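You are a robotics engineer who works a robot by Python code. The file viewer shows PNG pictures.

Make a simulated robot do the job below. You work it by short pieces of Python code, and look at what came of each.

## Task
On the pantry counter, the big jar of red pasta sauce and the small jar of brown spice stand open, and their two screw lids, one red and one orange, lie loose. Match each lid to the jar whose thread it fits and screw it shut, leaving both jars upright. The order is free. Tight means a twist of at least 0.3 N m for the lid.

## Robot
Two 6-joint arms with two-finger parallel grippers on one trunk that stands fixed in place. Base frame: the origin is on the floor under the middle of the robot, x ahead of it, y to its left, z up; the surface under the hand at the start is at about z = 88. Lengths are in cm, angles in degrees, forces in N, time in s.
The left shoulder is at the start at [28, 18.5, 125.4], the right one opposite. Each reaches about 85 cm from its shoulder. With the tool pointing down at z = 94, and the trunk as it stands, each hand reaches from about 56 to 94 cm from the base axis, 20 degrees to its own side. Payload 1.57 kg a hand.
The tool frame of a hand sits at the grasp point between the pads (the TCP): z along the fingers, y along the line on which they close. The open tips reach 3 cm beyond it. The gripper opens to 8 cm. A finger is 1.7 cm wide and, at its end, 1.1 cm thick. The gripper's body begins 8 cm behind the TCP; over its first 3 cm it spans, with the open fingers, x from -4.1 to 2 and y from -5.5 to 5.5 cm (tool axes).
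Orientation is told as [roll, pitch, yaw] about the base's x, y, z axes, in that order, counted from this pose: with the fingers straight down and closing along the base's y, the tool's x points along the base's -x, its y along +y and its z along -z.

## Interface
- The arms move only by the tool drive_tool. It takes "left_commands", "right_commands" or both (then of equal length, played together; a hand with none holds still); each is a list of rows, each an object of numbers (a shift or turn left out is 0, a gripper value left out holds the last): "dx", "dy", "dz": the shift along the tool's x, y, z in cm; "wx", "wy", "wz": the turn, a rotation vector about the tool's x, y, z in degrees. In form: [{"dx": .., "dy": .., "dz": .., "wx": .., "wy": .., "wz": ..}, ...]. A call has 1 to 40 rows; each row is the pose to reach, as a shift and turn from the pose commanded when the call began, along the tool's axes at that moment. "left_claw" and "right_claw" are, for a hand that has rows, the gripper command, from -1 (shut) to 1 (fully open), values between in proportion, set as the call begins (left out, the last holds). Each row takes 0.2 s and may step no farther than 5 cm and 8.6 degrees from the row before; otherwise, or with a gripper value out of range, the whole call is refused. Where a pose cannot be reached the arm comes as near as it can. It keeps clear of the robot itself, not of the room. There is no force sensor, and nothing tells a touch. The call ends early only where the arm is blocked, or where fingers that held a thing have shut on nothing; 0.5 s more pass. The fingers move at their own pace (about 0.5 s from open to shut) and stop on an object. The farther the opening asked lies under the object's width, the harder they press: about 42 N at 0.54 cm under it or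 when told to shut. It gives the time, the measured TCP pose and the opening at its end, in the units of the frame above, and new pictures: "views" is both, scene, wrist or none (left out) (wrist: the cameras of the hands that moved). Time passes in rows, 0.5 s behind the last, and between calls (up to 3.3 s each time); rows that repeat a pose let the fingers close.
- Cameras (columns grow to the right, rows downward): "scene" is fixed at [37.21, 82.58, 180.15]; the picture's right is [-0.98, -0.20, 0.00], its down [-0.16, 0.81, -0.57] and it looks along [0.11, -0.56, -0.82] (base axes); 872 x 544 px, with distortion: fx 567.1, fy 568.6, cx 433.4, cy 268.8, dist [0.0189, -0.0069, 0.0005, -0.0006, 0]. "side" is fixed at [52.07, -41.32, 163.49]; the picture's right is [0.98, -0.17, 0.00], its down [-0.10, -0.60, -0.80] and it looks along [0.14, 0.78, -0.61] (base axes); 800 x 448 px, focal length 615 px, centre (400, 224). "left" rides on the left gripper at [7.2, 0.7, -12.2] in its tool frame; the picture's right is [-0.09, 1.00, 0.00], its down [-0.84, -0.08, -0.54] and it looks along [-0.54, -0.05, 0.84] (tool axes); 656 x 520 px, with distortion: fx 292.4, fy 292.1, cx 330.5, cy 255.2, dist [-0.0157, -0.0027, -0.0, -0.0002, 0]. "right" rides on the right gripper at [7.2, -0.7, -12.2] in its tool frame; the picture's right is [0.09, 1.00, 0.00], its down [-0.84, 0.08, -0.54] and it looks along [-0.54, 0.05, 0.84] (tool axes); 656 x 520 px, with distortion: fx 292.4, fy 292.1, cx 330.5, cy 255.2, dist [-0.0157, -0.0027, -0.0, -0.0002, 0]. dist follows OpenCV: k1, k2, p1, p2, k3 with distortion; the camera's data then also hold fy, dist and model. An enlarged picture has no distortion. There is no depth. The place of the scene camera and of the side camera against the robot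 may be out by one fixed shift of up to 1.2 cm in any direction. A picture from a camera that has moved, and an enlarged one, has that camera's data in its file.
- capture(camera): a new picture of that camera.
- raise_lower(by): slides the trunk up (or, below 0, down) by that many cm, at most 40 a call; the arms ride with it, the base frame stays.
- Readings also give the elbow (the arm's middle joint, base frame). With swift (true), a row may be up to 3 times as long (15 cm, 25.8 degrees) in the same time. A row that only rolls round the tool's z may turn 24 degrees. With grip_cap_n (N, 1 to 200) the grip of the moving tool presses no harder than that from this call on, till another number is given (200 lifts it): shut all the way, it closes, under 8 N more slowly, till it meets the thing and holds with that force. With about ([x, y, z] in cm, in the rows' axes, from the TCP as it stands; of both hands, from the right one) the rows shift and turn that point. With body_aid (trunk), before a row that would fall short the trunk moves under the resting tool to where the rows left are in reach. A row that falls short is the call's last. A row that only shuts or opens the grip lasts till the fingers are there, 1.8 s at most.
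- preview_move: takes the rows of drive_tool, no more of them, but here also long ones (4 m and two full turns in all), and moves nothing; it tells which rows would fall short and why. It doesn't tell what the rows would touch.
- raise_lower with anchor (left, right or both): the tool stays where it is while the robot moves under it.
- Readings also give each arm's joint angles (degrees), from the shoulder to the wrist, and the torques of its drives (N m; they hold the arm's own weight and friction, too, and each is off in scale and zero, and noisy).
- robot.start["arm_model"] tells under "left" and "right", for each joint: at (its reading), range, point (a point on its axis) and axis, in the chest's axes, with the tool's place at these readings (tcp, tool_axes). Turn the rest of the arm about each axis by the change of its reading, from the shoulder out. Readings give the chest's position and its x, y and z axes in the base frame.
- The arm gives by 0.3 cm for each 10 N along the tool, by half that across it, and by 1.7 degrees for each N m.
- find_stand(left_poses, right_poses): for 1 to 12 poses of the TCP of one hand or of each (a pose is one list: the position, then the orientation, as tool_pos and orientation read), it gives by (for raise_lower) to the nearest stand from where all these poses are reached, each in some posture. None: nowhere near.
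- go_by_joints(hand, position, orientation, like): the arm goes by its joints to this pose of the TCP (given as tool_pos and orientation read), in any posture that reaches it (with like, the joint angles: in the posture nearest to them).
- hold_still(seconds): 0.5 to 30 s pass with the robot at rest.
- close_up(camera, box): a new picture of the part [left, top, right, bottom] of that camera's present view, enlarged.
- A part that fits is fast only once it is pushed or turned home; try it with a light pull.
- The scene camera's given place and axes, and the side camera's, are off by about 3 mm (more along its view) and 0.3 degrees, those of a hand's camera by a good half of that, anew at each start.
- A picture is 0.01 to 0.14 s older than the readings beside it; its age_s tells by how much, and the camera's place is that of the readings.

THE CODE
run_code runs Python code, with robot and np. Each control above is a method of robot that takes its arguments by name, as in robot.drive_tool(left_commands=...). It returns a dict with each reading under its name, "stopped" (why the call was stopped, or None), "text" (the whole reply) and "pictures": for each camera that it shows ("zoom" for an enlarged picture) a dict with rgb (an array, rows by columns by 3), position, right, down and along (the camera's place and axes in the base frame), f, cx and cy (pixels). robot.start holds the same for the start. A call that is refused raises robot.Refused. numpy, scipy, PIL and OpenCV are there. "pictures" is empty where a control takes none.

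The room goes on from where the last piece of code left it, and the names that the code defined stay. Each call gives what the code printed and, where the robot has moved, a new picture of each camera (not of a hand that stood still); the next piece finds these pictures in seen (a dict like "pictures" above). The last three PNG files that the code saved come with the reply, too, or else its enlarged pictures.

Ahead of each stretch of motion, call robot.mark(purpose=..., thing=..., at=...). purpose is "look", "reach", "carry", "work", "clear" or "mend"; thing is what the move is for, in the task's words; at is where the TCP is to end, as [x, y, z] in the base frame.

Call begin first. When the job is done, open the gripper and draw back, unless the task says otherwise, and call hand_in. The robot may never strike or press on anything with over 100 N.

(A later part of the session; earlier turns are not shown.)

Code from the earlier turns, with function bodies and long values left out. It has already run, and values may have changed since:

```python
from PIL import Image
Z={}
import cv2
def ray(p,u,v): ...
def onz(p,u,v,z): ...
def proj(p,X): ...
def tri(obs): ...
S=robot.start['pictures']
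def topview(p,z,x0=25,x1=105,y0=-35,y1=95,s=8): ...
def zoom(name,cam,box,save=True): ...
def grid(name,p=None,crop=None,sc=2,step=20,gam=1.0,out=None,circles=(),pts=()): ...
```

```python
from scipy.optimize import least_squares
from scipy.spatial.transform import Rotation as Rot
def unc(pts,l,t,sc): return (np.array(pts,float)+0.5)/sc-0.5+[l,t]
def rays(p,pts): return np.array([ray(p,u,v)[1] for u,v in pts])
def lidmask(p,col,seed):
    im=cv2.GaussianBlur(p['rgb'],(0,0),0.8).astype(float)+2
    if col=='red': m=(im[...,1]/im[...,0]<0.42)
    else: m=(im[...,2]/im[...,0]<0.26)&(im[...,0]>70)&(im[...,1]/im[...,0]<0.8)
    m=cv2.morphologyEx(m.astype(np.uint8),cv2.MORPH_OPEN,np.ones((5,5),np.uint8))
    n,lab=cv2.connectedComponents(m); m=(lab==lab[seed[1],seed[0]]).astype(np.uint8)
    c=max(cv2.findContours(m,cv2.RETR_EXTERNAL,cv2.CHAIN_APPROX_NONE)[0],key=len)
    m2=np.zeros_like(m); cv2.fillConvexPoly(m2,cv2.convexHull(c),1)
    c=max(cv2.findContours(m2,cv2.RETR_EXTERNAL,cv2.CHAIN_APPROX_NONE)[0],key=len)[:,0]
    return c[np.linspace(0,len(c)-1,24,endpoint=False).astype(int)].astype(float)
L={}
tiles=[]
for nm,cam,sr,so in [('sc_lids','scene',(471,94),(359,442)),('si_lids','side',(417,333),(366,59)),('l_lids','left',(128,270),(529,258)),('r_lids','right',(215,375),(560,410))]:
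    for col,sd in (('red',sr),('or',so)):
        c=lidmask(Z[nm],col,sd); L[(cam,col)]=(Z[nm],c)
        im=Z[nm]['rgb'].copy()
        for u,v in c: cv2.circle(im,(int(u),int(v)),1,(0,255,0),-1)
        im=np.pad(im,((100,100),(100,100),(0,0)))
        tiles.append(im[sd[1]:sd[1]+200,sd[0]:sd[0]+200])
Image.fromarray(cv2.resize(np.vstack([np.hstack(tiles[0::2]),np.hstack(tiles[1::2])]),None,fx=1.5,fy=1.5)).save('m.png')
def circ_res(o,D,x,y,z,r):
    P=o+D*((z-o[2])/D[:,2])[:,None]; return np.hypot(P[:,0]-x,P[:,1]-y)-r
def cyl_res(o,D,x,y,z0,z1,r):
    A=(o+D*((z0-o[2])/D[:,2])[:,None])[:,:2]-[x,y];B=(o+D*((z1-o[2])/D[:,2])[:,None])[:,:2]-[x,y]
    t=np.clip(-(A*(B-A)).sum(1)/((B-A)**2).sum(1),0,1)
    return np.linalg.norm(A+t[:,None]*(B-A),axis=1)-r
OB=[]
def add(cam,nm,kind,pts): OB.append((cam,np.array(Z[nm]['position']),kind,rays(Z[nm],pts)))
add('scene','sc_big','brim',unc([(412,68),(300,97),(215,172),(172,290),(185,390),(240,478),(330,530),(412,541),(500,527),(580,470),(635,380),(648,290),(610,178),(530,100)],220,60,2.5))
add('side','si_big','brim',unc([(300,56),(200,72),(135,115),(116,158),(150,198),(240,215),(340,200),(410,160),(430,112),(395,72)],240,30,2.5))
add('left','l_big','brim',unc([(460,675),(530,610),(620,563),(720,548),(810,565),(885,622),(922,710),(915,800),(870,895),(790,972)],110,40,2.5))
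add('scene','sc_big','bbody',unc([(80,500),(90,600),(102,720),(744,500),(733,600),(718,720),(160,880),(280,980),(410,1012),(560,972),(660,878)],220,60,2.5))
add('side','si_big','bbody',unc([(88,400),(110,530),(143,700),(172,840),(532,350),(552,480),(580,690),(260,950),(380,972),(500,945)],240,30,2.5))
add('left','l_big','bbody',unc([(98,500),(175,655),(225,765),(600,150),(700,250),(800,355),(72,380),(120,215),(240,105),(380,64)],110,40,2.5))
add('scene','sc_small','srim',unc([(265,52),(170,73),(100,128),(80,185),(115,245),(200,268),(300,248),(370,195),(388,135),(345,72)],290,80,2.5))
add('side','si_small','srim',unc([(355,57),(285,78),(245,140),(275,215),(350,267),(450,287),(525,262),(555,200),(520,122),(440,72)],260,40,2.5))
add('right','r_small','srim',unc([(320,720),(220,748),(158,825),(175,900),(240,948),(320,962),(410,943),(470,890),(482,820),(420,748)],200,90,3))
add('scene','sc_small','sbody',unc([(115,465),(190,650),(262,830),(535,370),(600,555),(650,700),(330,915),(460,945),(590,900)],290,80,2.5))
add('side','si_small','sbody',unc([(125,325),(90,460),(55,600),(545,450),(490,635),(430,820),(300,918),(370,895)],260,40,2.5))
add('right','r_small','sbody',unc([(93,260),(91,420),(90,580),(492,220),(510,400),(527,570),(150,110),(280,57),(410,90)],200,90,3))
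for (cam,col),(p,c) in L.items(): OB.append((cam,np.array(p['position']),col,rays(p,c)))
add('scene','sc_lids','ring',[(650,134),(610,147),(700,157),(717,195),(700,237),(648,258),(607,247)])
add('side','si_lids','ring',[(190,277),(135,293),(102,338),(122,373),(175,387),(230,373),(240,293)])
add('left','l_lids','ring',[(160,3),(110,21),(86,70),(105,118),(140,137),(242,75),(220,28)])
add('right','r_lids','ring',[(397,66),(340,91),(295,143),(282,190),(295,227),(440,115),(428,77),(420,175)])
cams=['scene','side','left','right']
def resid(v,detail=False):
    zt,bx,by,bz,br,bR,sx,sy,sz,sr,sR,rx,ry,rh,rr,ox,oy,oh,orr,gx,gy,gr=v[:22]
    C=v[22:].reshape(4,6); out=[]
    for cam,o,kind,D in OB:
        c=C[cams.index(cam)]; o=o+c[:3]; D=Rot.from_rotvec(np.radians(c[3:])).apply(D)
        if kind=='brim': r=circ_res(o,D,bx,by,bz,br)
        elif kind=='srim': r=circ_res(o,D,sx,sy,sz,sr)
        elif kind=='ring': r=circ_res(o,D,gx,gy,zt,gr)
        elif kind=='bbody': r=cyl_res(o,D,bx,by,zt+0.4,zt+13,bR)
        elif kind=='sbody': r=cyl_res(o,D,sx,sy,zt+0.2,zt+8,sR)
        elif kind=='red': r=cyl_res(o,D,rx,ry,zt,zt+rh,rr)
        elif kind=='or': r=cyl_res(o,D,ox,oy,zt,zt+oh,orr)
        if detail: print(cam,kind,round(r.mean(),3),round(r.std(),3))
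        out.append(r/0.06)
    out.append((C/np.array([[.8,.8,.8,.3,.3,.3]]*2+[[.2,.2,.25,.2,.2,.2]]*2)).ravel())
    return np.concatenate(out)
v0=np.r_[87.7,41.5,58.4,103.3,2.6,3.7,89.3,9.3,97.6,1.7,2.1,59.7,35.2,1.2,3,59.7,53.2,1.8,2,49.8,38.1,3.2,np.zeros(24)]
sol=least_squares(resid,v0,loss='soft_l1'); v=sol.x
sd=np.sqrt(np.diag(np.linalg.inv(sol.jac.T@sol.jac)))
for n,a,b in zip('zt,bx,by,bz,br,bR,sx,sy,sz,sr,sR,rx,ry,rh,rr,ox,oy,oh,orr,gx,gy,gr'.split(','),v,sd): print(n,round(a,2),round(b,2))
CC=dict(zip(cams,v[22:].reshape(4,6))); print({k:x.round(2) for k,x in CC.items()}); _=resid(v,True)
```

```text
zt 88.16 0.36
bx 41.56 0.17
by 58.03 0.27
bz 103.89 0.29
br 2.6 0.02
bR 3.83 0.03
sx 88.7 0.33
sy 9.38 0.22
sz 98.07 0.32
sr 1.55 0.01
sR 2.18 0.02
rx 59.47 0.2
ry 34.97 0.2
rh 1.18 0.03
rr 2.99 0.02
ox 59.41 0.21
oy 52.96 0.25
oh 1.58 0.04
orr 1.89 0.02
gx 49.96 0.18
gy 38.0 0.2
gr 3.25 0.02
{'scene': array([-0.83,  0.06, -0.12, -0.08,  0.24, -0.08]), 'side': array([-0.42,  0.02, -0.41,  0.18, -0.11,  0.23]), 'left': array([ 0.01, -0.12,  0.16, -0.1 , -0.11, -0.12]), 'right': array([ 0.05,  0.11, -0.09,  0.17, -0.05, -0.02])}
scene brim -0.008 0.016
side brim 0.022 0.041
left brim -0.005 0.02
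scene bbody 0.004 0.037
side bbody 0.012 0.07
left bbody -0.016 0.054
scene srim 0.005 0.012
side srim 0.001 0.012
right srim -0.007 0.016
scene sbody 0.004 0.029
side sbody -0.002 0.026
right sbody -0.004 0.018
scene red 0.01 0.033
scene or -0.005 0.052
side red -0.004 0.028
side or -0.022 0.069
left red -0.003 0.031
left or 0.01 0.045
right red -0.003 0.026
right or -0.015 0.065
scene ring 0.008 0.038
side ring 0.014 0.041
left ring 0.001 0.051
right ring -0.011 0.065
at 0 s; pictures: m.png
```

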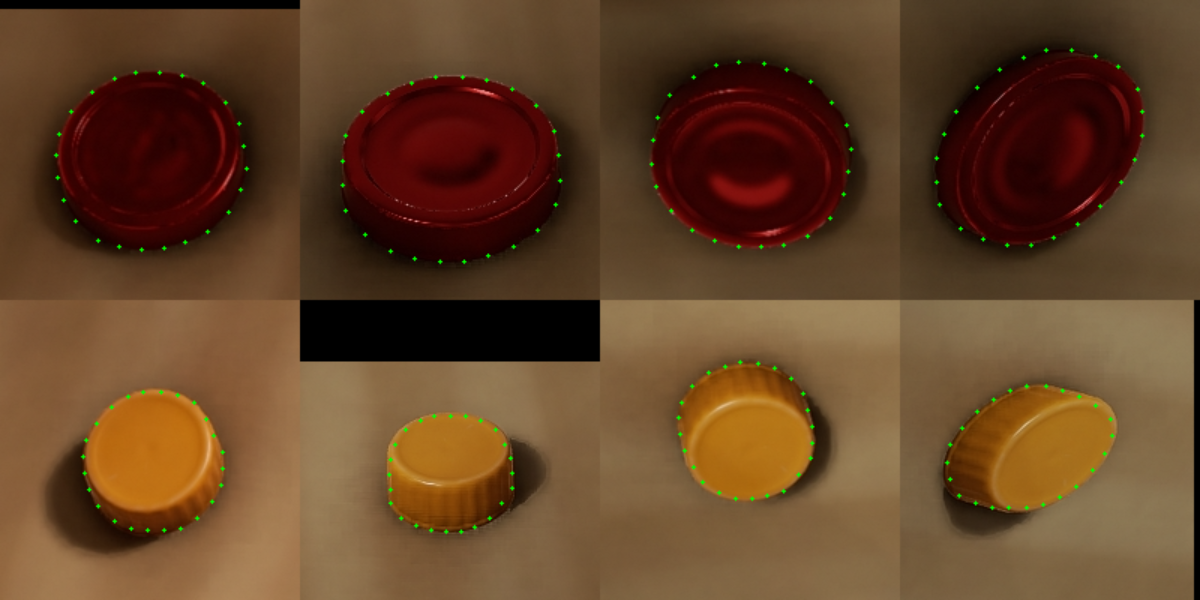

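```python
zoom('si_hand','side',[290,0,490,330]);grid('si_hand',crop=(220,0,580,448),sc=2.5,gam=0.7,step=0,out='si_hand')
zoom('sc_hand','scene',[480,130,680,340]);grid('sc_hand',sc=1.3,gam=0.6,step=0,out='sc_hand')
zoom('sc_rh','scene',[320,0,430,100]);grid('sc_rh',sc=1.3,gam=0.6,step=0,out='sc_rh')
```

```text
at 0 s; pictures: si_hand.png, sc_hand.png, sc_rh.png
```

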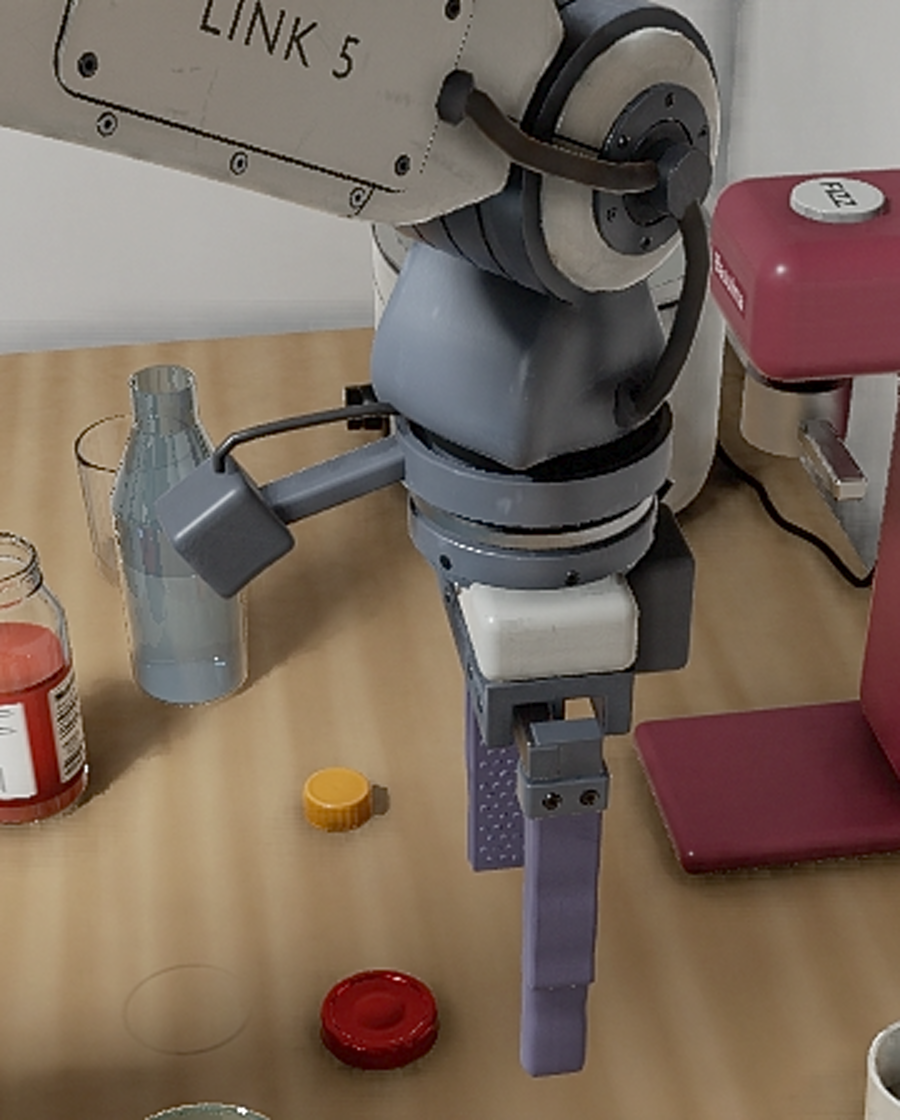

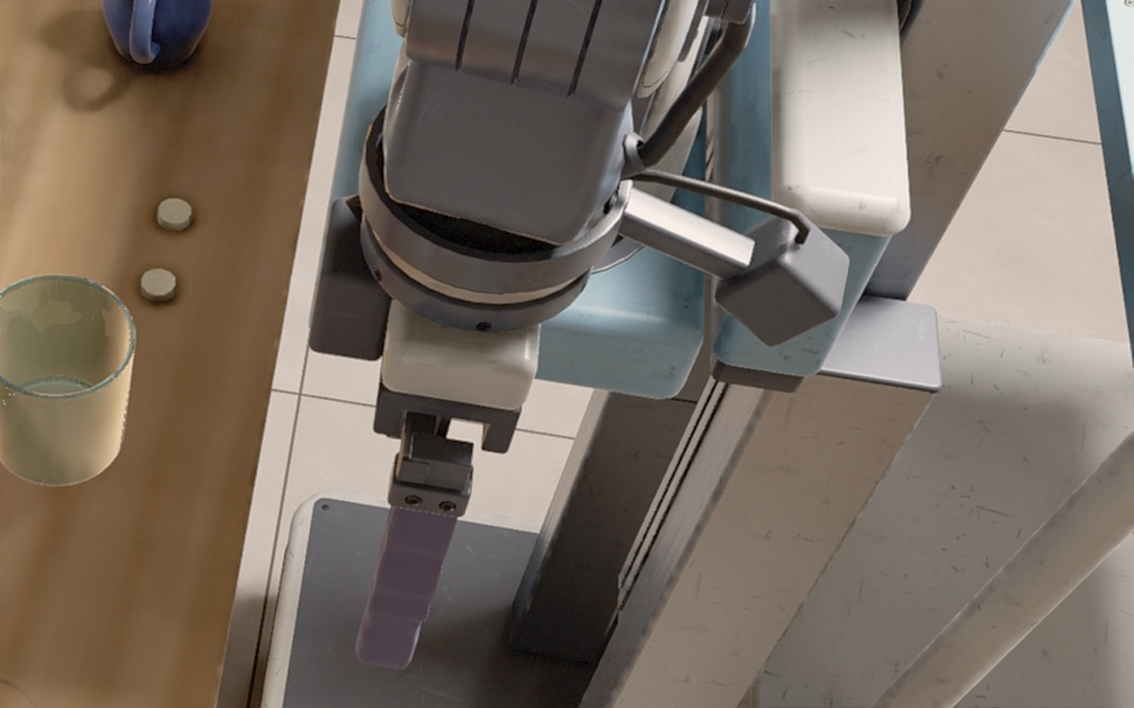

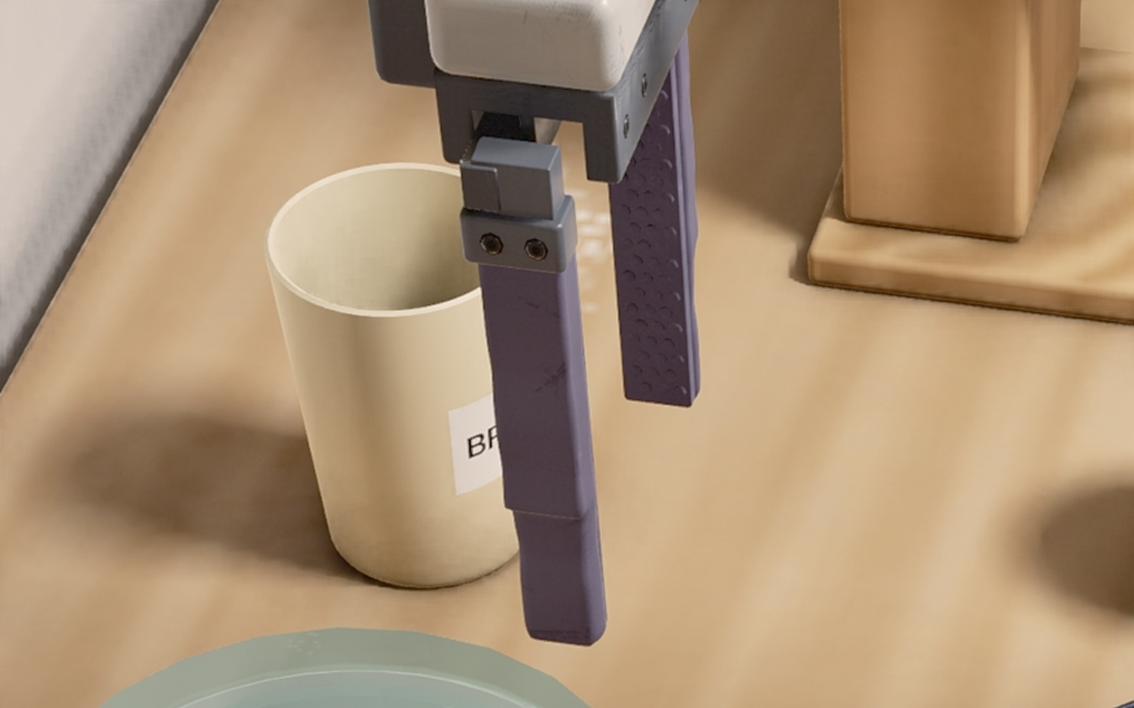

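```python
R0=np.diag([-1.,1,-1])
def Rof(o): return Rot.from_euler('xyz',o,degrees=True).as_matrix()@R0
def oof(R): return Rot.from_matrix(R@R0.T).as_euler('xyz',degrees=True)
def fix(p,cam):
    c=CC[cam]; R=Rot.from_rotvec(np.radians(c[3:])); q=dict(p); q['position']=np.array(p['position'])+c[:3]
    for k in ('right','down','along'): q[k]=R.apply(p[k])
    return q
st=robot.start
def tool(r,h): return np.array(r[h+'_tool_pos']),Rof(r[h+'_orientation'])
P,R=tool(st,'right')
tips=lambda P,R,g=8,w=0.75:[P+R@[x,y,3] for x in (-w,w) for y in (-g/2,g/2)]
zoom('si_tip','side',[380,240,460,320],False)
grid('si_tip',p=fix(Z['si_tip'],'side'),crop=(200,0,560,448),sc=2,gam=0.7,step=0,pts=tips(P,R),out='a')
grid('sc_rh',p=fix(Z['sc_rh'],'scene'),crop=(350,250,600,520),sc=3,gam=0.7,step=0,pts=tips(P,R),out='b')
print(proj(fix(Z['si_tip'],'side'),tips(P,R)),proj(fix(Z['sc_rh'],'scene'),tips(P,R)))
zoom('r_tip','right',[215,150,445,290],False);zoom('l_tip','left',[215,150,445,290],False)
grid('r_tip',crop=(0,150,656,400),sc=2,gam=0.7,step=0,pts=tips(P,R),out='c1')
grid('l_tip',crop=(0,150,656,400),sc=2,gam=0.7,step=0,pts=tips(*tool(st,'left')),out='c2')
import os
def stack(names,out,ax=0):
    ims=[np.array(Image.open(n+'.png')) for n in names]
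    for n in names: os.remove(n+'.png')
    m=max(i.shape[1-ax] for i in ims)
    ims=[np.pad(i,((0,(m-i.shape[0])*ax),(0,(m-i.shape[1])*(1-ax)),(0,0))) for i in ims]
    Image.fromarray(np.concatenate(ims,ax)).save(out+'.png')
stack(['c1','c2'],'c')
```

```text
[[430.80138061 384.00881218]
 [346.90976308  92.10390196]
 [346.20074625 394.35365905]
 [270.08883921 100.56648409]] [[483.01738572 311.56652197]
 [417.00405059 471.55581193]
 [529.51005718 317.54904138]
 [465.61066366 478.10702535]]
at 0 s; pictures: a.png, b.png, c.png
```

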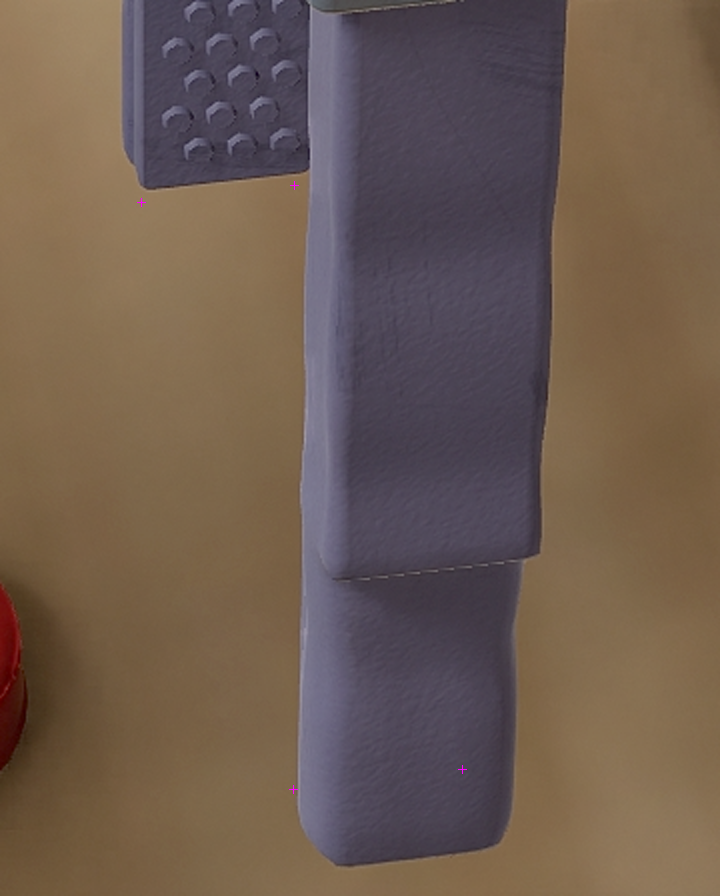

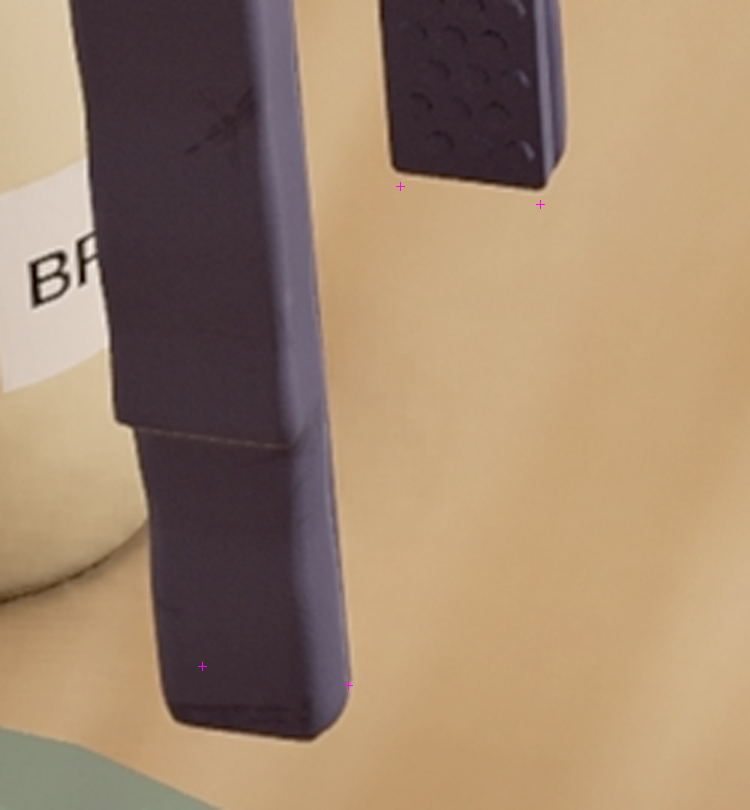

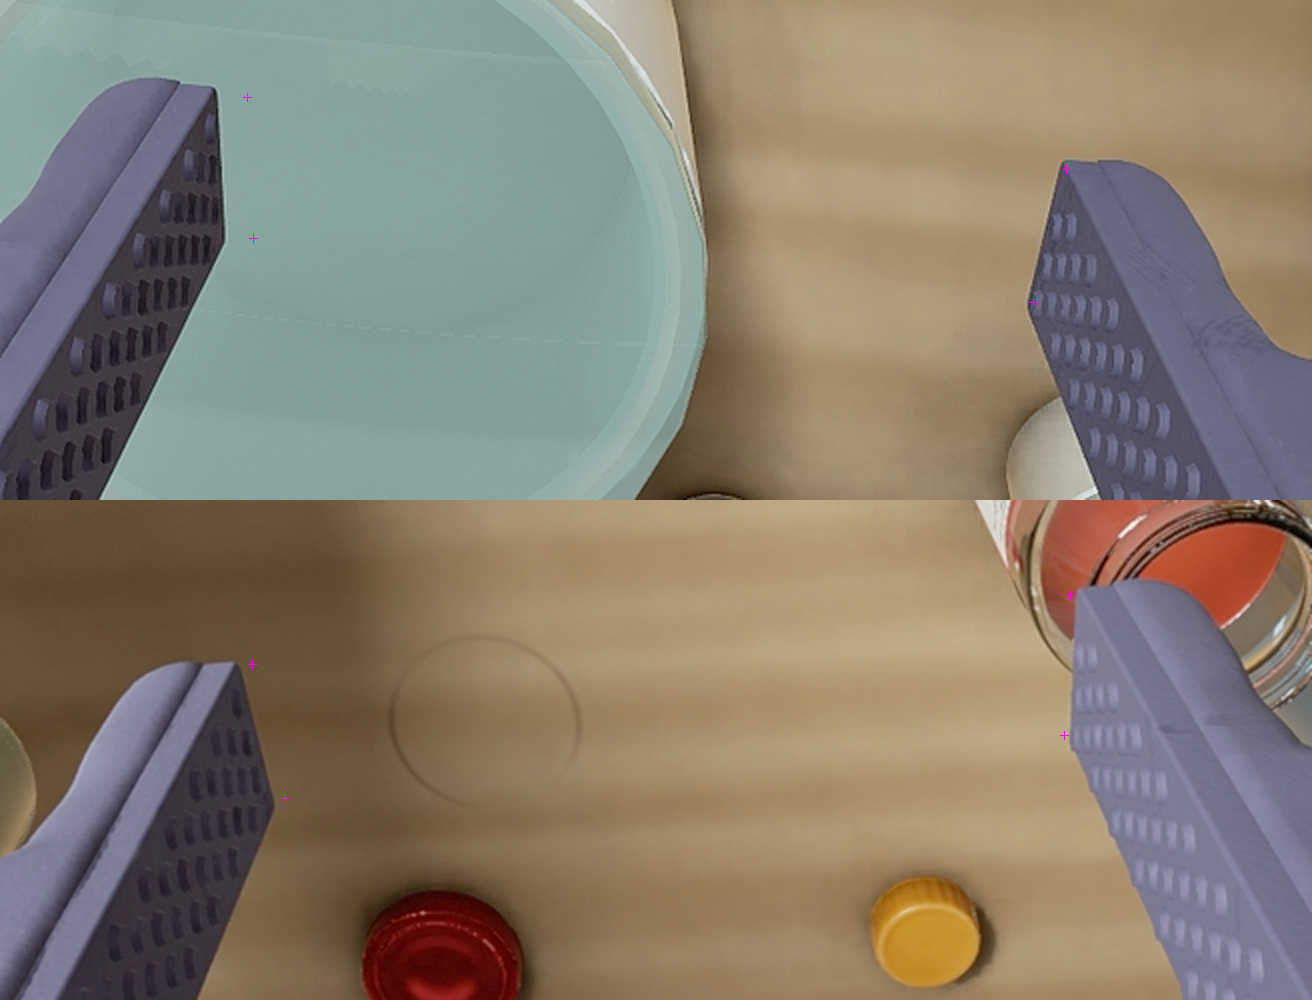

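```python
TP=[]
def addt(cam,nm,h,sx,sy,uv,l,t,sc):
    u,v_=unc([uv],l,t,sc)[0]; o,d=ray(Z[nm],u,v_); TP.append((cam,o,d,tool(st,h),sx,sy))
addt('side','si_tip','right',1,1,(143,189),200,0,2);addt('side','si_tip','right',-1,1,(310,171),200,0,2)
addt('scene','sc_rh','right',-1,-1,(393,174),350,250,3);addt('scene','sc_rh','right',1,-1,(546,191),350,250,3)
for sx,sy,uv in [(1,-1,(216,86)),(-1,-1,(225,241)),(1,1,(1064,160)),(-1,1,(1028,305))]: addt('right','r_tip','right',sx,sy,uv,0,150,2)
for sx,sy,uv in [(1,-1,(237,162)),(-1,-1,(275,306)),(1,1,(1076,88)),(-1,1,(1070,247))]: addt('left','l_tip','left',sx,sy,uv,0,150,2)
def resid2(w):
    out=[resid(w[:46])]; C=w[22:46].reshape(4,6); hw,yp=w[46:48]
    for cam,o,d,(P,R),sx,sy in TP:
        c=C[cams.index(cam)]; dd=Rot.from_rotvec(np.radians(c[3:])).apply(d)
        out.append(np.cross(dd,P+R@[sx*hw,sy*yp,3]-o-c[:3])/(0.03 if cam in('left','right') else 0.07))
    out.append([(yp-4.07)/0.05]); return np.concatenate(out)
sol=least_squares(resid2,np.r_[v,0.82,4.07],loss='soft_l1'); w=sol.x
sd=np.sqrt(np.diag(np.linalg.inv(sol.jac.T@sol.jac)))
print([(n,round(a,2),round(b,2)) for n,a,b in zip('zt,bx,by,bz,br,bR,sx,sy,sz,sr,sR,rx,ry,rh,rr,ox,oy,oh,orr,gx,gy,gr'.split(','),w.tolist(),sd.tolist())],w[46:])
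CC=dict(zip(cams,w[22:46].reshape(4,6))); print({k:x.round(2) for k,x in CC.items()})
# hand camera corrections in the camera's own axes
CL={}
for h in ('left','right'):
    A=np.stack([S[h]['right'],S[h]['down'],S[h]['along']],1); CL[h]=np.r_[A.T@CC[h][:3],A.T@CC[h][3:]]
def fix(p,cam):
    if cam in CL:
        A=np.stack([p['right'],p['down'],p['along']],1); c=np.r_[A@CL[cam][:3],A@CL[cam][3:]]
    else: c=CC[cam]
    R=Rot.from_rotvec(np.radians(c[3:])); q=dict(p); q['position']=np.array(p['position'])+c[:3]
    for k in ('right','down','along'): q[k]=R.apply(p[k])
    return q
F={k:fix(S[k],k) for k in cams}
def show(n,obs): print(n,tri([(F[c],u,v) for c,u,v in obs]))
show('cooker top',[('scene',342,119),('right',267,226),('side',519,425)])
show('glass top',[('scene',429,229),('side',316,349),('right',462,40),('left',184,250)])
show('cup top',[('scene',252,228),('side',535,315),('left',254,360)])
show('bottle top',[('scene',329,487),('side',305,111)])
show('fizz',[('scene',96,246),('side',504,58)])
print('cooker edge',onz(F['right'],339,226,105),onz(F['right'],196,222,105),onz(F['right'],268,289,105))
print('soda front',onz(F['scene'],152,227,123),onz(F['scene'],122,290,123),onz(F['side'],484,78,123))
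show('chest corner',[('scene',615,244),('side',194,224),('left',152,210)])
```

```text
[('zt', 87.99, 0.11), ('bx', 41.5, 0.07), ('by', 58.18, 0.09), ('bz', 103.76, 0.09), ('br', 2.61, 0.01), ('bR', 3.83, 0.02), ('sx', 88.74, 0.1), ('sy', 9.38, 0.06), ('sz', 97.93, 0.09), ('sr', 1.55, 0.01), ('sR', 2.18, 0.02), ('rx', 59.45, 0.06), ('ry', 35.05, 0.06), ('rh', 1.18, 0.03), ('rr', 3.0, 0.01), ('ox', 59.4, 0.08), ('oy', 53.08, 0.09), ('oh', 1.59, 0.04), ('orr', 1.89, 0.01), ('gx', 49.92, 0.06), ('gy', 38.1, 0.07), ('gr', 3.26, 0.02)] [0.8232495  4.09994603]
{'scene': array([-0.88,  0.29, -0.05, -0.08,  0.24, -0.11]), 'side': array([-0.64, -0.08, -0.34,  0.16, -0.16,  0.15]), 'left': array([-0.09,  0.12,  0.03, -0.21, -0.16, -0.19]), 'right': array([ 0.07,  0.13, -0.09,  0.13,  0.04, -0.04])}
cooker top (array([ 71.84,  -2.24, 102.3 ]), [0.27, 0.64, 0.37])
glass top (array([49.78, 18.06, 96.84]), [0.35, 0.16, 0.14, 0.38])
cup top (array([83.99, 22.  , 93.83]), [0.08, 0.05, 0.11])
bottle top (array([ 51.85,  68.19, 108.71]), [0.05, 0.05])
fizz (array([ 84.48,  50.04, 124.48]), [0.02, 0.02])
cooker edge [ 68.93557361   6.58859246 105.        ] [ 69.90539142  -9.82185432 105.        ] [ 79.10502707  -1.80052639 105.        ]
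soda front [ 80.44806159  44.97176239 123.        ] [ 79.38722121  54.48023834 123.        ] [ 80.13852134  46.20431621 123.        ]
chest corner (array([ 29.98,  30.17, 115.53]), [9.43, 6.2, 4.17])
at 0 s; pictures: none, as the robot has not moved
```

```python
from scipy.interpolate import PchipInterpolator
from scipy.spatial.transform import Slerp
def Rz(a): return Rot.from_euler('z',a,degrees=True).as_matrix()
def Rside(head,pitch): return Rz(head)@Rot.from_euler('y',-(90-pitch),degrees=True).as_matrix()@R0   # pitch 90 = straight down
def pose(q): return np.array(q[:3],float),Rside(q[3],q[4])
def ik(h,P,R,zs):
    sh=np.array([28.0,18.56 if h=='left' else -18.44,zs]); W=P-22.5*R[:,2]; d=W-sh
    az=np.arctan2(d[1],d[0]); rad=np.hypot(d[0],d[1]); D=np.linalg.norm(d); a,b=33.05,29.36
    e=np.arccos(np.clip((D*D-a*a-b*b)/(2*a*b),-1,1)); up=np.arctan2(rad,d[2])-np.arctan2(b*np.sin(e),a+b*np.cos(e))
    j2=np.degrees(up)-6.17; j4=np.degrees(e)+13.1
    E=sh+a*np.array([np.sin(up)*np.cos(az),np.sin(up)*np.sin(az),np.cos(up)])
    Rf=Rz(np.degrees(az))@Rot.from_euler('y',j2+j4,degrees=True).as_matrix()
    w=Rot.from_matrix(Rf.T@R).as_euler('ZYZ',degrees=True); s=-1 if h=='left' else 1
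    return dict(j=np.round([-s*np.degrees(az),j2,j4,s*w[0],w[1],s*w[2]],0).tolist(),D=round(float(D),1),W=W.round(1).tolist(),E=E.round(1).tolist())
CMD={h:tool(st,h) for h in ('left','right')}
CMD['left']=(np.array([32.3,45.95,127.79]),R0.copy()); CMD['right']=(np.array([60.7,4.66,123.2]),R0.copy())
def rows(h,poses,base=None):
    P0,Ra=base or CMD[h]; out=[]
    for P,R in poses:
        d=Ra.T@(P-P0); w_=Rot.from_matrix(Ra.T@R).as_rotvec(degrees=True)
        out.append(dict(zip(('dx','dy','dz','wx','wy','wz'),[round(float(x),4) for x in (*d,*w_)])))
    return out
def curve(wps,vs=3.5,va=8.0):
    Q=np.array(wps,float); seg=np.maximum(np.linalg.norm(np.diff(Q[:,:3],axis=0),axis=1)/vs,np.linalg.norm(np.diff(Q[:,3:],axis=0),axis=1)/va)+1e-6
    s=np.r_[0,np.cumsum(seg)]; f=PchipInterpolator(s,Q); ss=np.linspace(0,s[-1],400); q=f(ss)
    c=np.r_[0,np.cumsum(np.maximum(np.linalg.norm(np.diff(q[:,:3],axis=0),axis=1)/vs,np.linalg.norm(np.diff(q[:,3:],axis=0),axis=1)/va)+1e-9)]
    return (lambda u:f(np.interp(u*c[-1],c,ss))),c[-1]
def ease(n):
    wv=np.minimum(1,np.minimum(np.arange(1,n+1),np.arange(n,0,-1))/3.0); return np.cumsum(wv)/wv.sum()
def plan(n=None,vs=3.5,va=8.0,**hw):
    cs={h:curve(w_,vs,va) for h,w_ in hw.items()}
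    n=n or int(np.ceil(max(c[1] for c in cs.values())))+2
    return {h:[pose(q) for q in c[0](ease(n))] for h,c in cs.items()}
def prev(pl):
    r=robot.preview_move(**{h+'_commands':rows(h,p) for h,p in pl.items()}); print(r['text']); return r
LOG=[]
def rep(r,hs=('left','right')):
    print('t',r['time_s'],'stopped',r['stopped'],'chest z',r['chest position'][2])
    for h in hs:
        P,R=tool(r,h); e=Rot.from_matrix(R@CMD[h][1].T).as_rotvec(degrees=True)
        print(h,P,r[h+'_orientation'],'gap',r[h+'_finger_gap'],'| err',(P-CMD[h][0]).round(2),e.round(2),'\n   j',r[h+'_joint angles'],'tq',r[h+'_joint torques'])
def go(pl,**kw):
    r=robot.drive_tool(**{h+'_commands':rows(h,p) for h,p in pl.items()},**kw); LOG.append(r)
    for h,p in pl.items(): CMD[h]=p[-1]
    if r['stopped']: print(r['text'])
    rep(r); return r
print(robot.find_stand(right_poses=[[59.45,35.05,91.2,0,0,150]])['text'])
zs=116.9
for n,h,q in [('red','right',[59.45,35.05,91.2,150,90]),('redup','right',[59.3,34.8,98,150,90]),('screw','right',[59,31,106,220,90]),('screwup','right',[59,31,111,220,90]),
  ('pre','left',[33.3,60.4,98.9,-15,20]),('grasp','left',[41.5,58.18,95.8,-15,20]),('hold','left',[59,31,95.8,-55,20]),
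  ('or','left',[59.4,53.1,91.2,150,90]),('sscrew','left',[86.5,10.3,99.7,150,90]),('sgrasp','right',[88.74,9.38,93.3,-20,25]),('spre','right',[81,12.2,97,-20,25])]:
    print(n,ik(h,*pose(q),zs))
print(ik('left',*CMD['left'],125.34),ik('right',*CMD['right'],125.34))
fp=lambda q:[*q[:3],*[float(x) for x in oof(pose(q)[1])]]
print(robot.find_stand(right_poses=[fp([59.45,35.05,91.2,150,90]),fp([59,31,111,220,90])],left_poses=[fp([33.3,60.4,98.9,-15,20]),fp([59,31,95.8,-55,20])])['text'])
```

```text
by: None
red {'j': [-60.0, 82.0, 24.0, 0.0, 74.0, -90.0], 'D': 62.1, 'W': [59.4, 35.0, 113.7], 'E': [44.7, 10.0, 118.1]}
redup {'j': [-60.0, 73.0, 28.0, 0.0, 78.0, -90.0], 'D': 61.9, 'W': [59.3, 34.8, 120.5], 'E': [44.5, 9.6, 122.9]}
screw {'j': [-58.0, 56.0, 48.0, 0.0, 76.0, -162.0], 'D': 59.5, 'W': [59.0, 31.0, 128.5], 'E': [43.5, 6.3, 132.3]}
screwup {'j': [-58.0, 55.0, 40.0, 0.0, 85.0, -162.0], 'D': 60.7, 'W': [59.0, 31.0, 133.5], 'E': [43.4, 6.1, 132.7]}
pre {'j': [108.0, 62.0, 84.0, 52.0, 90.0, -153.0], 'D': 50.7, 'W': [12.9, 65.9, 106.6], 'E': [18.6, 47.8, 129.0]}
grasp {'j': [99.0, 63.0, 94.0, 61.0, 81.0, -158.0], 'D': 47.5, 'W': [21.1, 63.7, 103.5], 'E': [23.3, 49.0, 128.8]}
hold {'j': [58.0, 56.0, 119.0, 66.0, 72.0, -175.0], 'D': 37.7, 'W': [46.9, 48.3, 103.5], 'E': [43.7, 43.3, 132.2]}
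or {'j': [48.0, 49.0, 96.0, 0.0, 35.0, 102.0], 'D': 46.8, 'W': [59.4, 53.1, 113.7], 'E': [46.3, 38.7, 135.7]}
sscrew {'j': [-8.0, 62.0, 49.0, -0.0, 69.0, 158.0], 'D': 59.3, 'W': [86.5, 10.3, 122.2], 'E': [58.3, 14.3, 129.4]}
sgrasp {'j': [-40.0, 74.0, 66.0, -95.0, 52.0, 134.0], 'D': 56.0, 'W': [69.6, 16.4, 102.8], 'E': [53.0, 2.5, 122.6]}
spre {'j': [-48.0, 64.0, 82.0, -92.0, 57.0, 141.0], 'D': 51.7, 'W': [61.8, 19.2, 106.5], 'E': [48.7, 4.6, 128.4]}
{'j': [81.0, -7.0, 120.0, -0.0, 67.0, -81.0], 'D': 37.3, 'W': [32.3, 46.0, 150.3], 'E': [27.9, 18.1, 158.4]} {'j': [-35.0, 16.0, 101.0, -0.0, 63.0, 35.0], 'D': 44.9, 'W': [60.7, 4.7, 145.7], 'E': [38.2, -11.2, 155.9]}
by: None
at 0 s; pictures: scene, side
```

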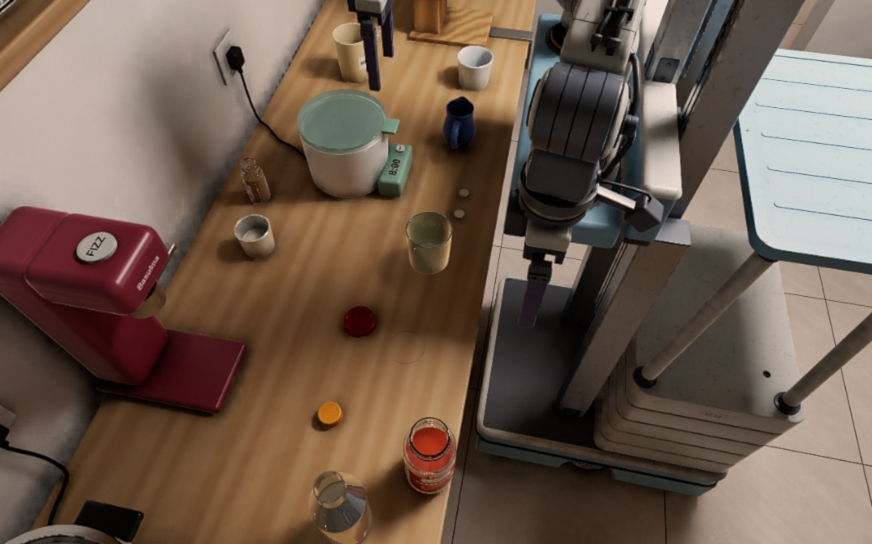

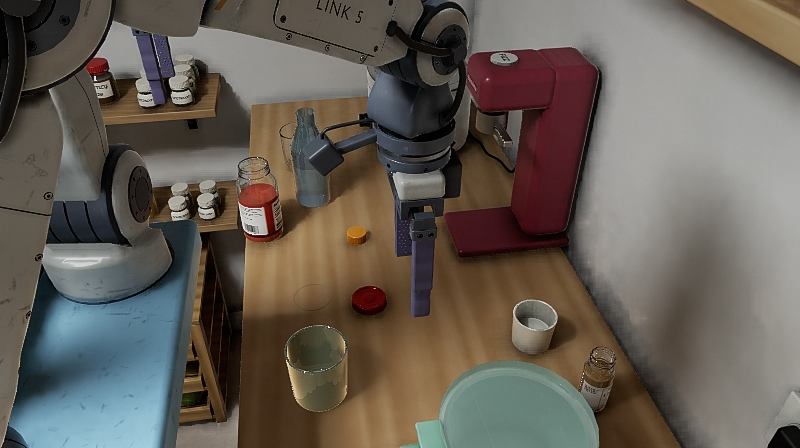

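```python
u=np.array([31.45,53.49]);u/=np.linalg.norm(u)
for rad in (62,61.6,61.2,60.5,59.5,58):
    xy=np.array([28,-18.44])+rad*u
    print(rad,xy.round(2),[robot.find_stand(right_poses=[[float(xy[0]),float(xy[1]),91.2,0,0,yaw]])['text'] for yaw in (0,150)])
for q in ([59,31,111,220,90],[59,31,106,220,90],[59,31,109,150,90],[62,29,109,150,90]):
    print(q,robot.find_stand(right_poses=[fp(q)])['text'])
for q in ([33.3,60.4,98.9,-15,20],[41.5,58.18,95.8,-15,20],[59,31,95.8,-55,20],[59,31,95.8,-45,20],[62,29,95.8,-45,20]):
    print(q,robot.find_stand(left_poses=[fp(q)])['text'],ik('left',*pose(q),116.9))
for z in (103,):
    for xy in ([59.45,35.05],[59.2,34.6],[58.9,34.1]):
        prev({'right':[pose([*xy,z,0,90])]})
```

```text
62 [59.42 35.01] ['by: None', 'by: None']
61.6 [59.22 34.66] ['by: None', 'by: None']
61.2 [59.02 34.32] ['by: None', 'by: None']
60.5 [58.66 33.71] ['by: None', 'by: None']
59.5 [58.16 32.85] ['by: None', 'by: None']
58 [57.4  31.56] ['by: -10.0', 'by: -10.0']
[59, 31, 111, 220, 90] by: 0.0
[59, 31, 106, 220, 90] by: 0.0
[59, 31, 109, 150, 90] by: 0.0
[62, 29, 109, 150, 90] by: 0.0
[33.3, 60.4, 98.9, -15, 20] by: -20.0 {'j': [108.0, 62.0, 84.0, 52.0, 90.0, -153.0], 'D': 50.7, 'W': [12.9, 65.9, 106.6], 'E': [18.6, 47.8, 129.0]}
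[41.5, 58.18, 95.8, -15, 20] by: -10.0 {'j': [99.0, 63.0, 94.0, 61.0, 81.0, -158.0], 'D': 47.5, 'W': [21.1, 63.7, 103.5], 'E': [23.3, 49.0, 128.8]}
[59, 31, 95.8, -55, 20] by: 0.0 {'j': [58.0, 56.0, 119.0, 66.0, 72.0, -175.0], 'D': 37.7, 'W': [46.9, 48.3, 103.5], 'E': [43.7, 43.3, 132.2]}
[59, 31, 95.8, -45, 20] by: 0.0 {'j': [60.0, 55.0, 126.0, 76.0, 70.0, 178.0], 'D': 34.5, 'W': [44.0, 46.0, 103.5], 'E': [42.7, 43.6, 132.7]}
[62, 29, 95.8, -45, 20] by: 0.0 {'j': [53.0, 55.0, 126.0, 82.0, 70.0, 178.0], 'D': 34.5, 'W': [47.0, 44.0, 103.5], 'E': [45.4, 41.8, 132.7]}
every row is in reach
every row is in reach
every row is in reach
at 0 s; pictures: scene, side
```

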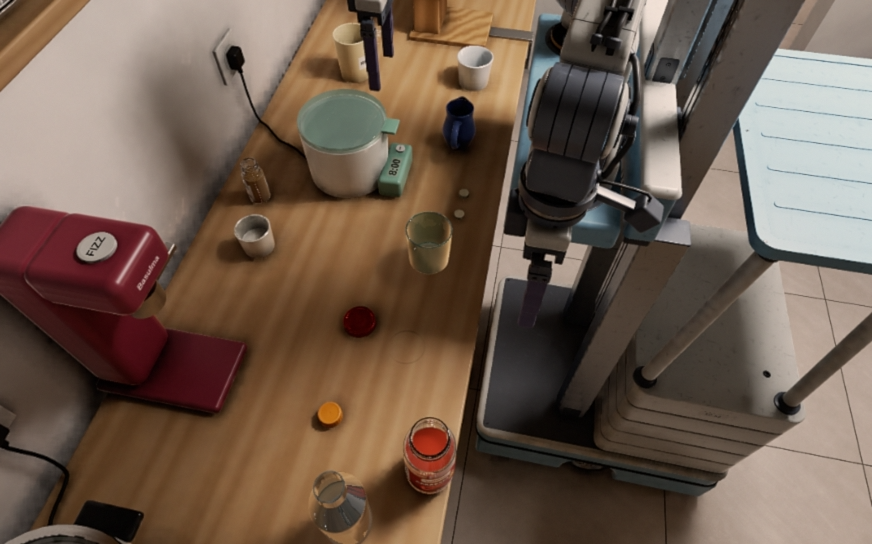

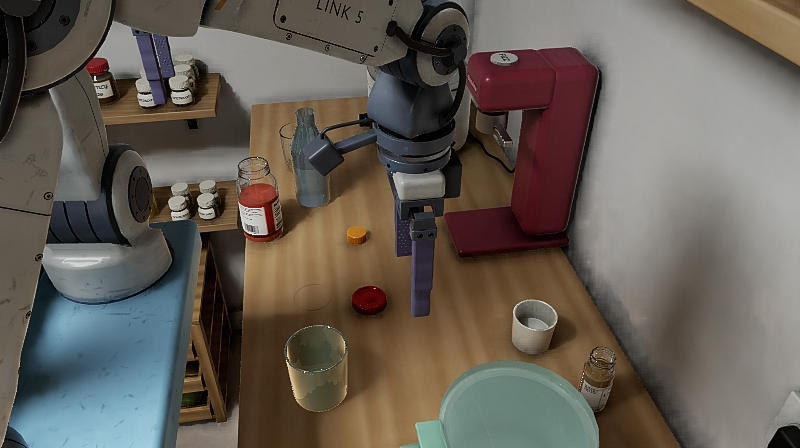

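```python
def pose(q): return np.array(q[:3],float),Rside(q[3],q[4])@Rz(q[5] if len(q)>5 else 0)
def curve(wps,vs=3.5,va=8.0):
    Q=np.array([list(q)+[0]*(6-len(q)) for q in wps],float)
    def cost(q):
        Rr=Rot.from_matrix([pose(x)[1] for x in q]); a=np.degrees((Rr[:-1].inv()*Rr[1:]).magnitude())
        return np.r_[0,np.cumsum(np.maximum(np.linalg.norm(np.diff(q[:,:3],axis=0),axis=1)/vs,a/va)+1e-7)]
    s=cost(Q); f=PchipInterpolator(s,Q); ss=np.linspace(0,s[-1],200); c=cost(f(ss))
    return (lambda u:f(np.interp(u*c[-1],c,ss))),c[-1]
def back(q,d): 
    P,R=pose(q); return [*(P-d*R[:,2]).round(3).tolist(),*q[3:]]
DZ=-9
gB=[41.5,58.18,95.8,-15,20,-180]; preB=back(gB,8.5); holdB=[59.5,31,95.8,-55,20,-180]
aboveR=[59.3,34.8,97,150,90,0]; gR=[59.3,34.8,91.2,150,90,0]
pl=plan(left=[[32.3,45.95,127.79+DZ,0,90,0],[30.5,54,108,-9,50,-110],preB],right=[[60.7,4.66,123.2+DZ,0,90,0],[60.3,25,108,90,90,0],aboveR])
print(len(pl['left']),preB)
for h in pl:
    for P,R in pl[h][::3]+[pl[h][-1]]: print(h,P.round(1),ik(h,P,R,125.34+DZ))
base={h:(CMD[h][0]+[0,0,DZ],CMD[h][1]) for h in CMD}
ext={'left':[gB,[41.5,58.18,98,-15,20,-180],[48,44,98,-35,20,-180],[59.5,31,98,-55,20,-180],holdB,holdB,holdB,holdB,holdB],
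     'right':[gR,[59.3,33,100,180,90],[59.5,31,110,220,90],[59.5,31,110,220,90],[59.5,31,108,220,90],[59.5,31,106,220,90],[59.5,31,106,110,90],[59.5,31,106,0,90],[59.5,31,106,-108,90]]}
print(robot.preview_move(**{h+'_commands':rows(h,pl[h]+[pose(q) for q in ext[h]],base[h]) for h in pl})['text'])
```

```text
25 [33.785, 60.247, 98.707, -15, 20, -180]
left [ 32.2  46.1 118.6] {'j': [82.0, -7.0, 120.0, 1.0, 66.0, -80.0], 'D': 37.2, 'W': [31.8, 46.1, 141.1], 'E': [28.0, 18.2, 149.4]}
left [ 31.4  47.6 116.8] {'j': [90.0, -3.0, 121.0, 9.0, 63.0, -72.0], 'D': 36.9, 'W': [28.2, 47.7, 139.0], 'E': [28.0, 20.2, 149.3]}
left [ 30.8  49.3 114.5] {'j': [97.0, 3.0, 121.0, 19.0, 61.0, -62.0], 'D': 37.0, 'W': [24.4, 49.7, 136.1], 'E': [27.4, 23.5, 149.0]}
left [ 30.6  51.  112.1] {'j': [102.0, 10.0, 119.0, 28.0, 62.0, -51.0], 'D': 37.8, 'W': [20.9, 52.0, 132.4], 'E': [26.1, 27.7, 148.0]}
left [ 30.5  52.9 109.6] {'j': [106.0, 19.0, 115.0, 35.0, 65.0, -38.0], 'D': 39.3, 'W': [17.9, 54.6, 128.1], 'E': [24.1, 32.3, 146.1]}
left [ 30.6  54.8 106.9] {'j': [108.0, 30.0, 110.0, 41.0, 70.0, -23.0], 'D': 41.5, 'W': [15.2, 57.4, 123.1], 'E': [21.9, 37.0, 143.1]}
left [ 31.4  56.8 104. ] {'j': [109.0, 41.0, 103.0, 45.0, 76.0, -6.0], 'D': 44.3, 'W': [13.7, 60.5, 117.4], 'E': [20.2, 41.5, 138.8]}
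left [ 32.7  58.8 100.9] {'j': [108.0, 53.0, 94.0, 50.0, 83.0, 13.0], 'D': 47.7, 'W': [13.2, 63.6, 111.0], 'E': [19.1, 45.5, 133.3]}
left [33.8 60.2 98.7] {'j': [107.0, 61.0, 86.0, 53.0, 89.0, 27.0], 'D': 50.4, 'W': [13.4, 65.7, 106.4], 'E': [18.9, 47.7, 128.9]}
left [33.8 60.2 98.7] {'j': [107.0, 61.0, 86.0, 53.0, 89.0, 27.0], 'D': 50.4, 'W': [13.4, 65.7, 106.4], 'E': [18.9, 47.7, 128.9]}
right [ 60.7   5.2 114.2] {'j': [-36.0, 17.0, 100.0, 0.0, 63.0, 34.0], 'D': 45.2, 'W': [60.7, 5.2, 136.7], 'E': [38.4, -10.9, 146.8]}
right [ 60.7   9.7 113.8] {'j': [-41.0, 21.0, 94.0, -0.0, 64.0, 21.0], 'D': 47.5, 'W': [60.7, 9.7, 136.3], 'E': [39.6, -8.5, 145.7]}
right [ 60.6  14.3 112.7] {'j': [-45.0, 27.0, 87.0, -0.0, 66.0, 6.0], 'D': 49.9, 'W': [60.6, 14.3, 135.2], 'E': [40.8, -5.5, 143.9]}
right [ 60.5  18.7 111.1] {'j': [-49.0, 34.0, 79.0, 0.0, 67.0, -10.0], 'D': 52.3, 'W': [60.5, 18.7, 133.6], 'E': [41.9, -2.5, 141.7]}
right [ 60.4  22.7 109.2] {'j': [-52.0, 40.0, 71.0, 0.0, 68.0, -26.0], 'D': 54.6, 'W': [60.4, 22.7, 131.7], 'E': [42.8, 0.4, 139.1]}
right [ 60.2  26.4 107.1] {'j': [-54.0, 47.0, 62.0, -0.0, 71.0, -44.0], 'D': 56.8, 'W': [60.2, 26.4, 129.6], 'E': [43.5, 3.2, 136.0]}
right [ 60.   29.8 103.9] {'j': [-57.0, 55.0, 53.0, 0.0, 72.0, -61.0], 'D': 58.8, 'W': [60.0, 29.8, 126.4], 'E': [44.0, 5.8, 132.0]}
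right [59.6 32.9 99.9] {'j': [-58.0, 65.0, 41.0, 0.0, 74.0, -79.0], 'D': 60.6, 'W': [59.6, 32.9, 122.4], 'E': [44.4, 8.2, 127.0]}
right [59.3 34.8 97. ] {'j': [-60.0, 74.0, 29.0, -0.0, 78.0, -90.0], 'D': 61.8, 'W': [59.3, 34.8, 119.5], 'E': [44.5, 9.6, 122.2]}
right [59.3 34.8 97. ] {'j': [-60.0, 74.0, 29.0, -0.0, 78.0, -90.0], 'D': 61.8, 'W': [59.3, 34.8, 119.5], 'E': [44.5, 9.6, 122.2]}
right hand would fall short: row 28, 29, 30, 31, 32 (row 28: joint 6 at its end (1 is at the shoulder); short by 0.8 cm and 25.0 degrees; another posture of the arm reaches the last pose; with body_aid the robot looks for a place from which the rows are in reach)
at 0 s; pictures: scene, side
```

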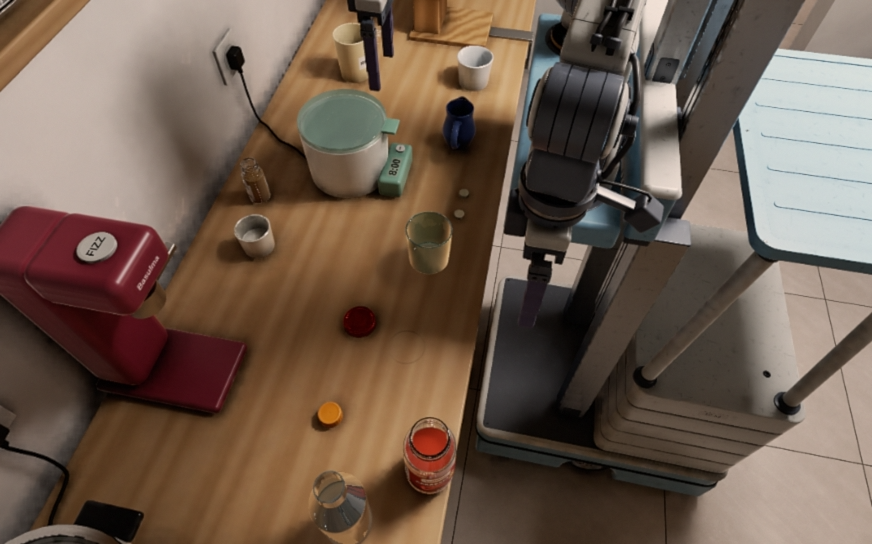

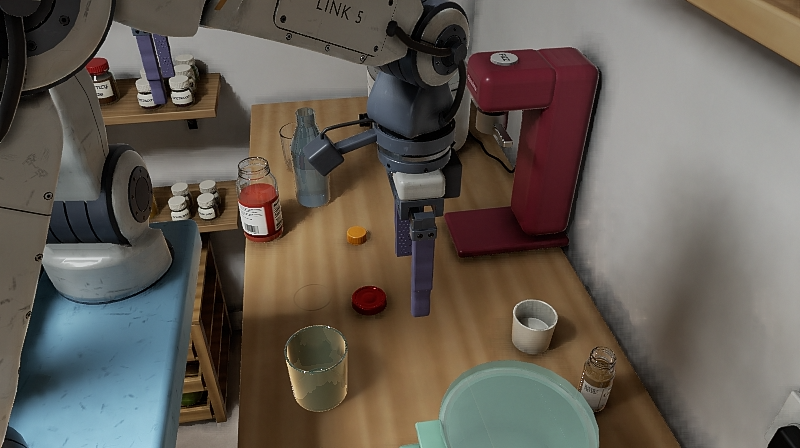

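```python
def rows(h,poses,base=None):
    P0,Ra=base or CMD[h]; out=[]; last=np.zeros(3)
    for P,R in poses:
        d=Ra.T@(P-P0); w_=Rot.from_matrix(Ra.T@R).as_rotvec(degrees=True); n=np.linalg.norm(w_)
        if n>1e-6: w_=min([w_+k*360*w_/n for k in (-1,0,1)],key=lambda x:np.linalg.norm(x-last))
        last=w_
        out.append(dict(zip(('dx','dy','dz','wx','wy','wz'),[round(float(x),4) for x in (*d,*w_)])))
    return out
def box(x,y,z,s=0.8):
    g=[np.linspace(a,b,max(2,int(abs(b-a)/s)+1)) for a,b in (x,y,z)]; return np.stack(np.meshgrid(*g),-1).reshape(-1,3)
def handpts(g=8):
    p=[]
    for s in (-1,1): p+=[box((-.85,.85),(s*g/2,s*(g/2+1.1)),(0,3)),box((-1,1),(s*g/2,s*(g/2+1.6)),(-8,0))]
    p+=[box((-2,2),(-5.5,5.5),(-11,-8)),box((-4.1,2),(-4.5,4.5),(-13,-8)),box((6,10),(-2.5,2.5),(-16,-11.3))]
    a=np.linspace(0,6.28,16); p+=[np.stack([4*np.cos(a),4*np.sin(a),0*a+z],1) for z in np.arange(-20,-12,1.5)]
    sp=np.random.RandomState(0).randn(150,3); p+=[sp/np.linalg.norm(sp,axis=1)[:,None]*5.5+[0,0,-22.5]]
    return np.vstack(p)
OBS={'big':(41.5,58.18,3.83,103.8),'small':(88.74,9.38,2.18,98),'cooker':(71.9,-2.4,9.2,102.8),'panel':(61.5,-2.8,6.5,96),'glass':(49.8,18.1,4.3,97),'cup':(84,22,3.3,94),'bottle':(51.85,68.2,3.8,109),'red':(59.45,35.05,3,89.3),'or':(59.4,53.08,1.95,89.8),'jug':(50,-16,5,99)}
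def clear(poses,g=8,skip=()):
    H=handpts(g); res={}
    for i,(P,R) in enumerate(poses):
        X=P+H@R.T; d={}
        for k,(x,y,r,z) in OBS.items():
            if k in skip: continue
            a=np.hypot(X[:,0]-x,X[:,1]-y)-r; b=X[:,2]-z
            d[k]=np.where((a>0)&(b>0),np.hypot(a,b),np.maximum(a,b)).min()
        d['table']=np.maximum(X[:,2]-88,38-X[:,0]).min(); d['wall']=(98-X[:,0]).min()
        d['soda']=np.linalg.norm(np.maximum(0,np.abs(X-[88,50,106.5])-[10.5,7,18.5]),axis=1).min()
        for k,x in d.items():
            if k not in res or x<res[k][0]: res[k]=(round(float(x),2),i)
    return {k:x for k,x in res.items() if x[0]<6}
for h in pl: print(h,clear(pl[h]))
print(robot.preview_move(**{h+'_commands':rows(h,pl[h]+[pose(q) for q in ext[h]],base[h]) for h in pl})['text'])
```

```text
left {'big': (1.38, 19)}
right {'red': (4.75, 24)}
every row is in reach
at 0 s; pictures: scene, side
```

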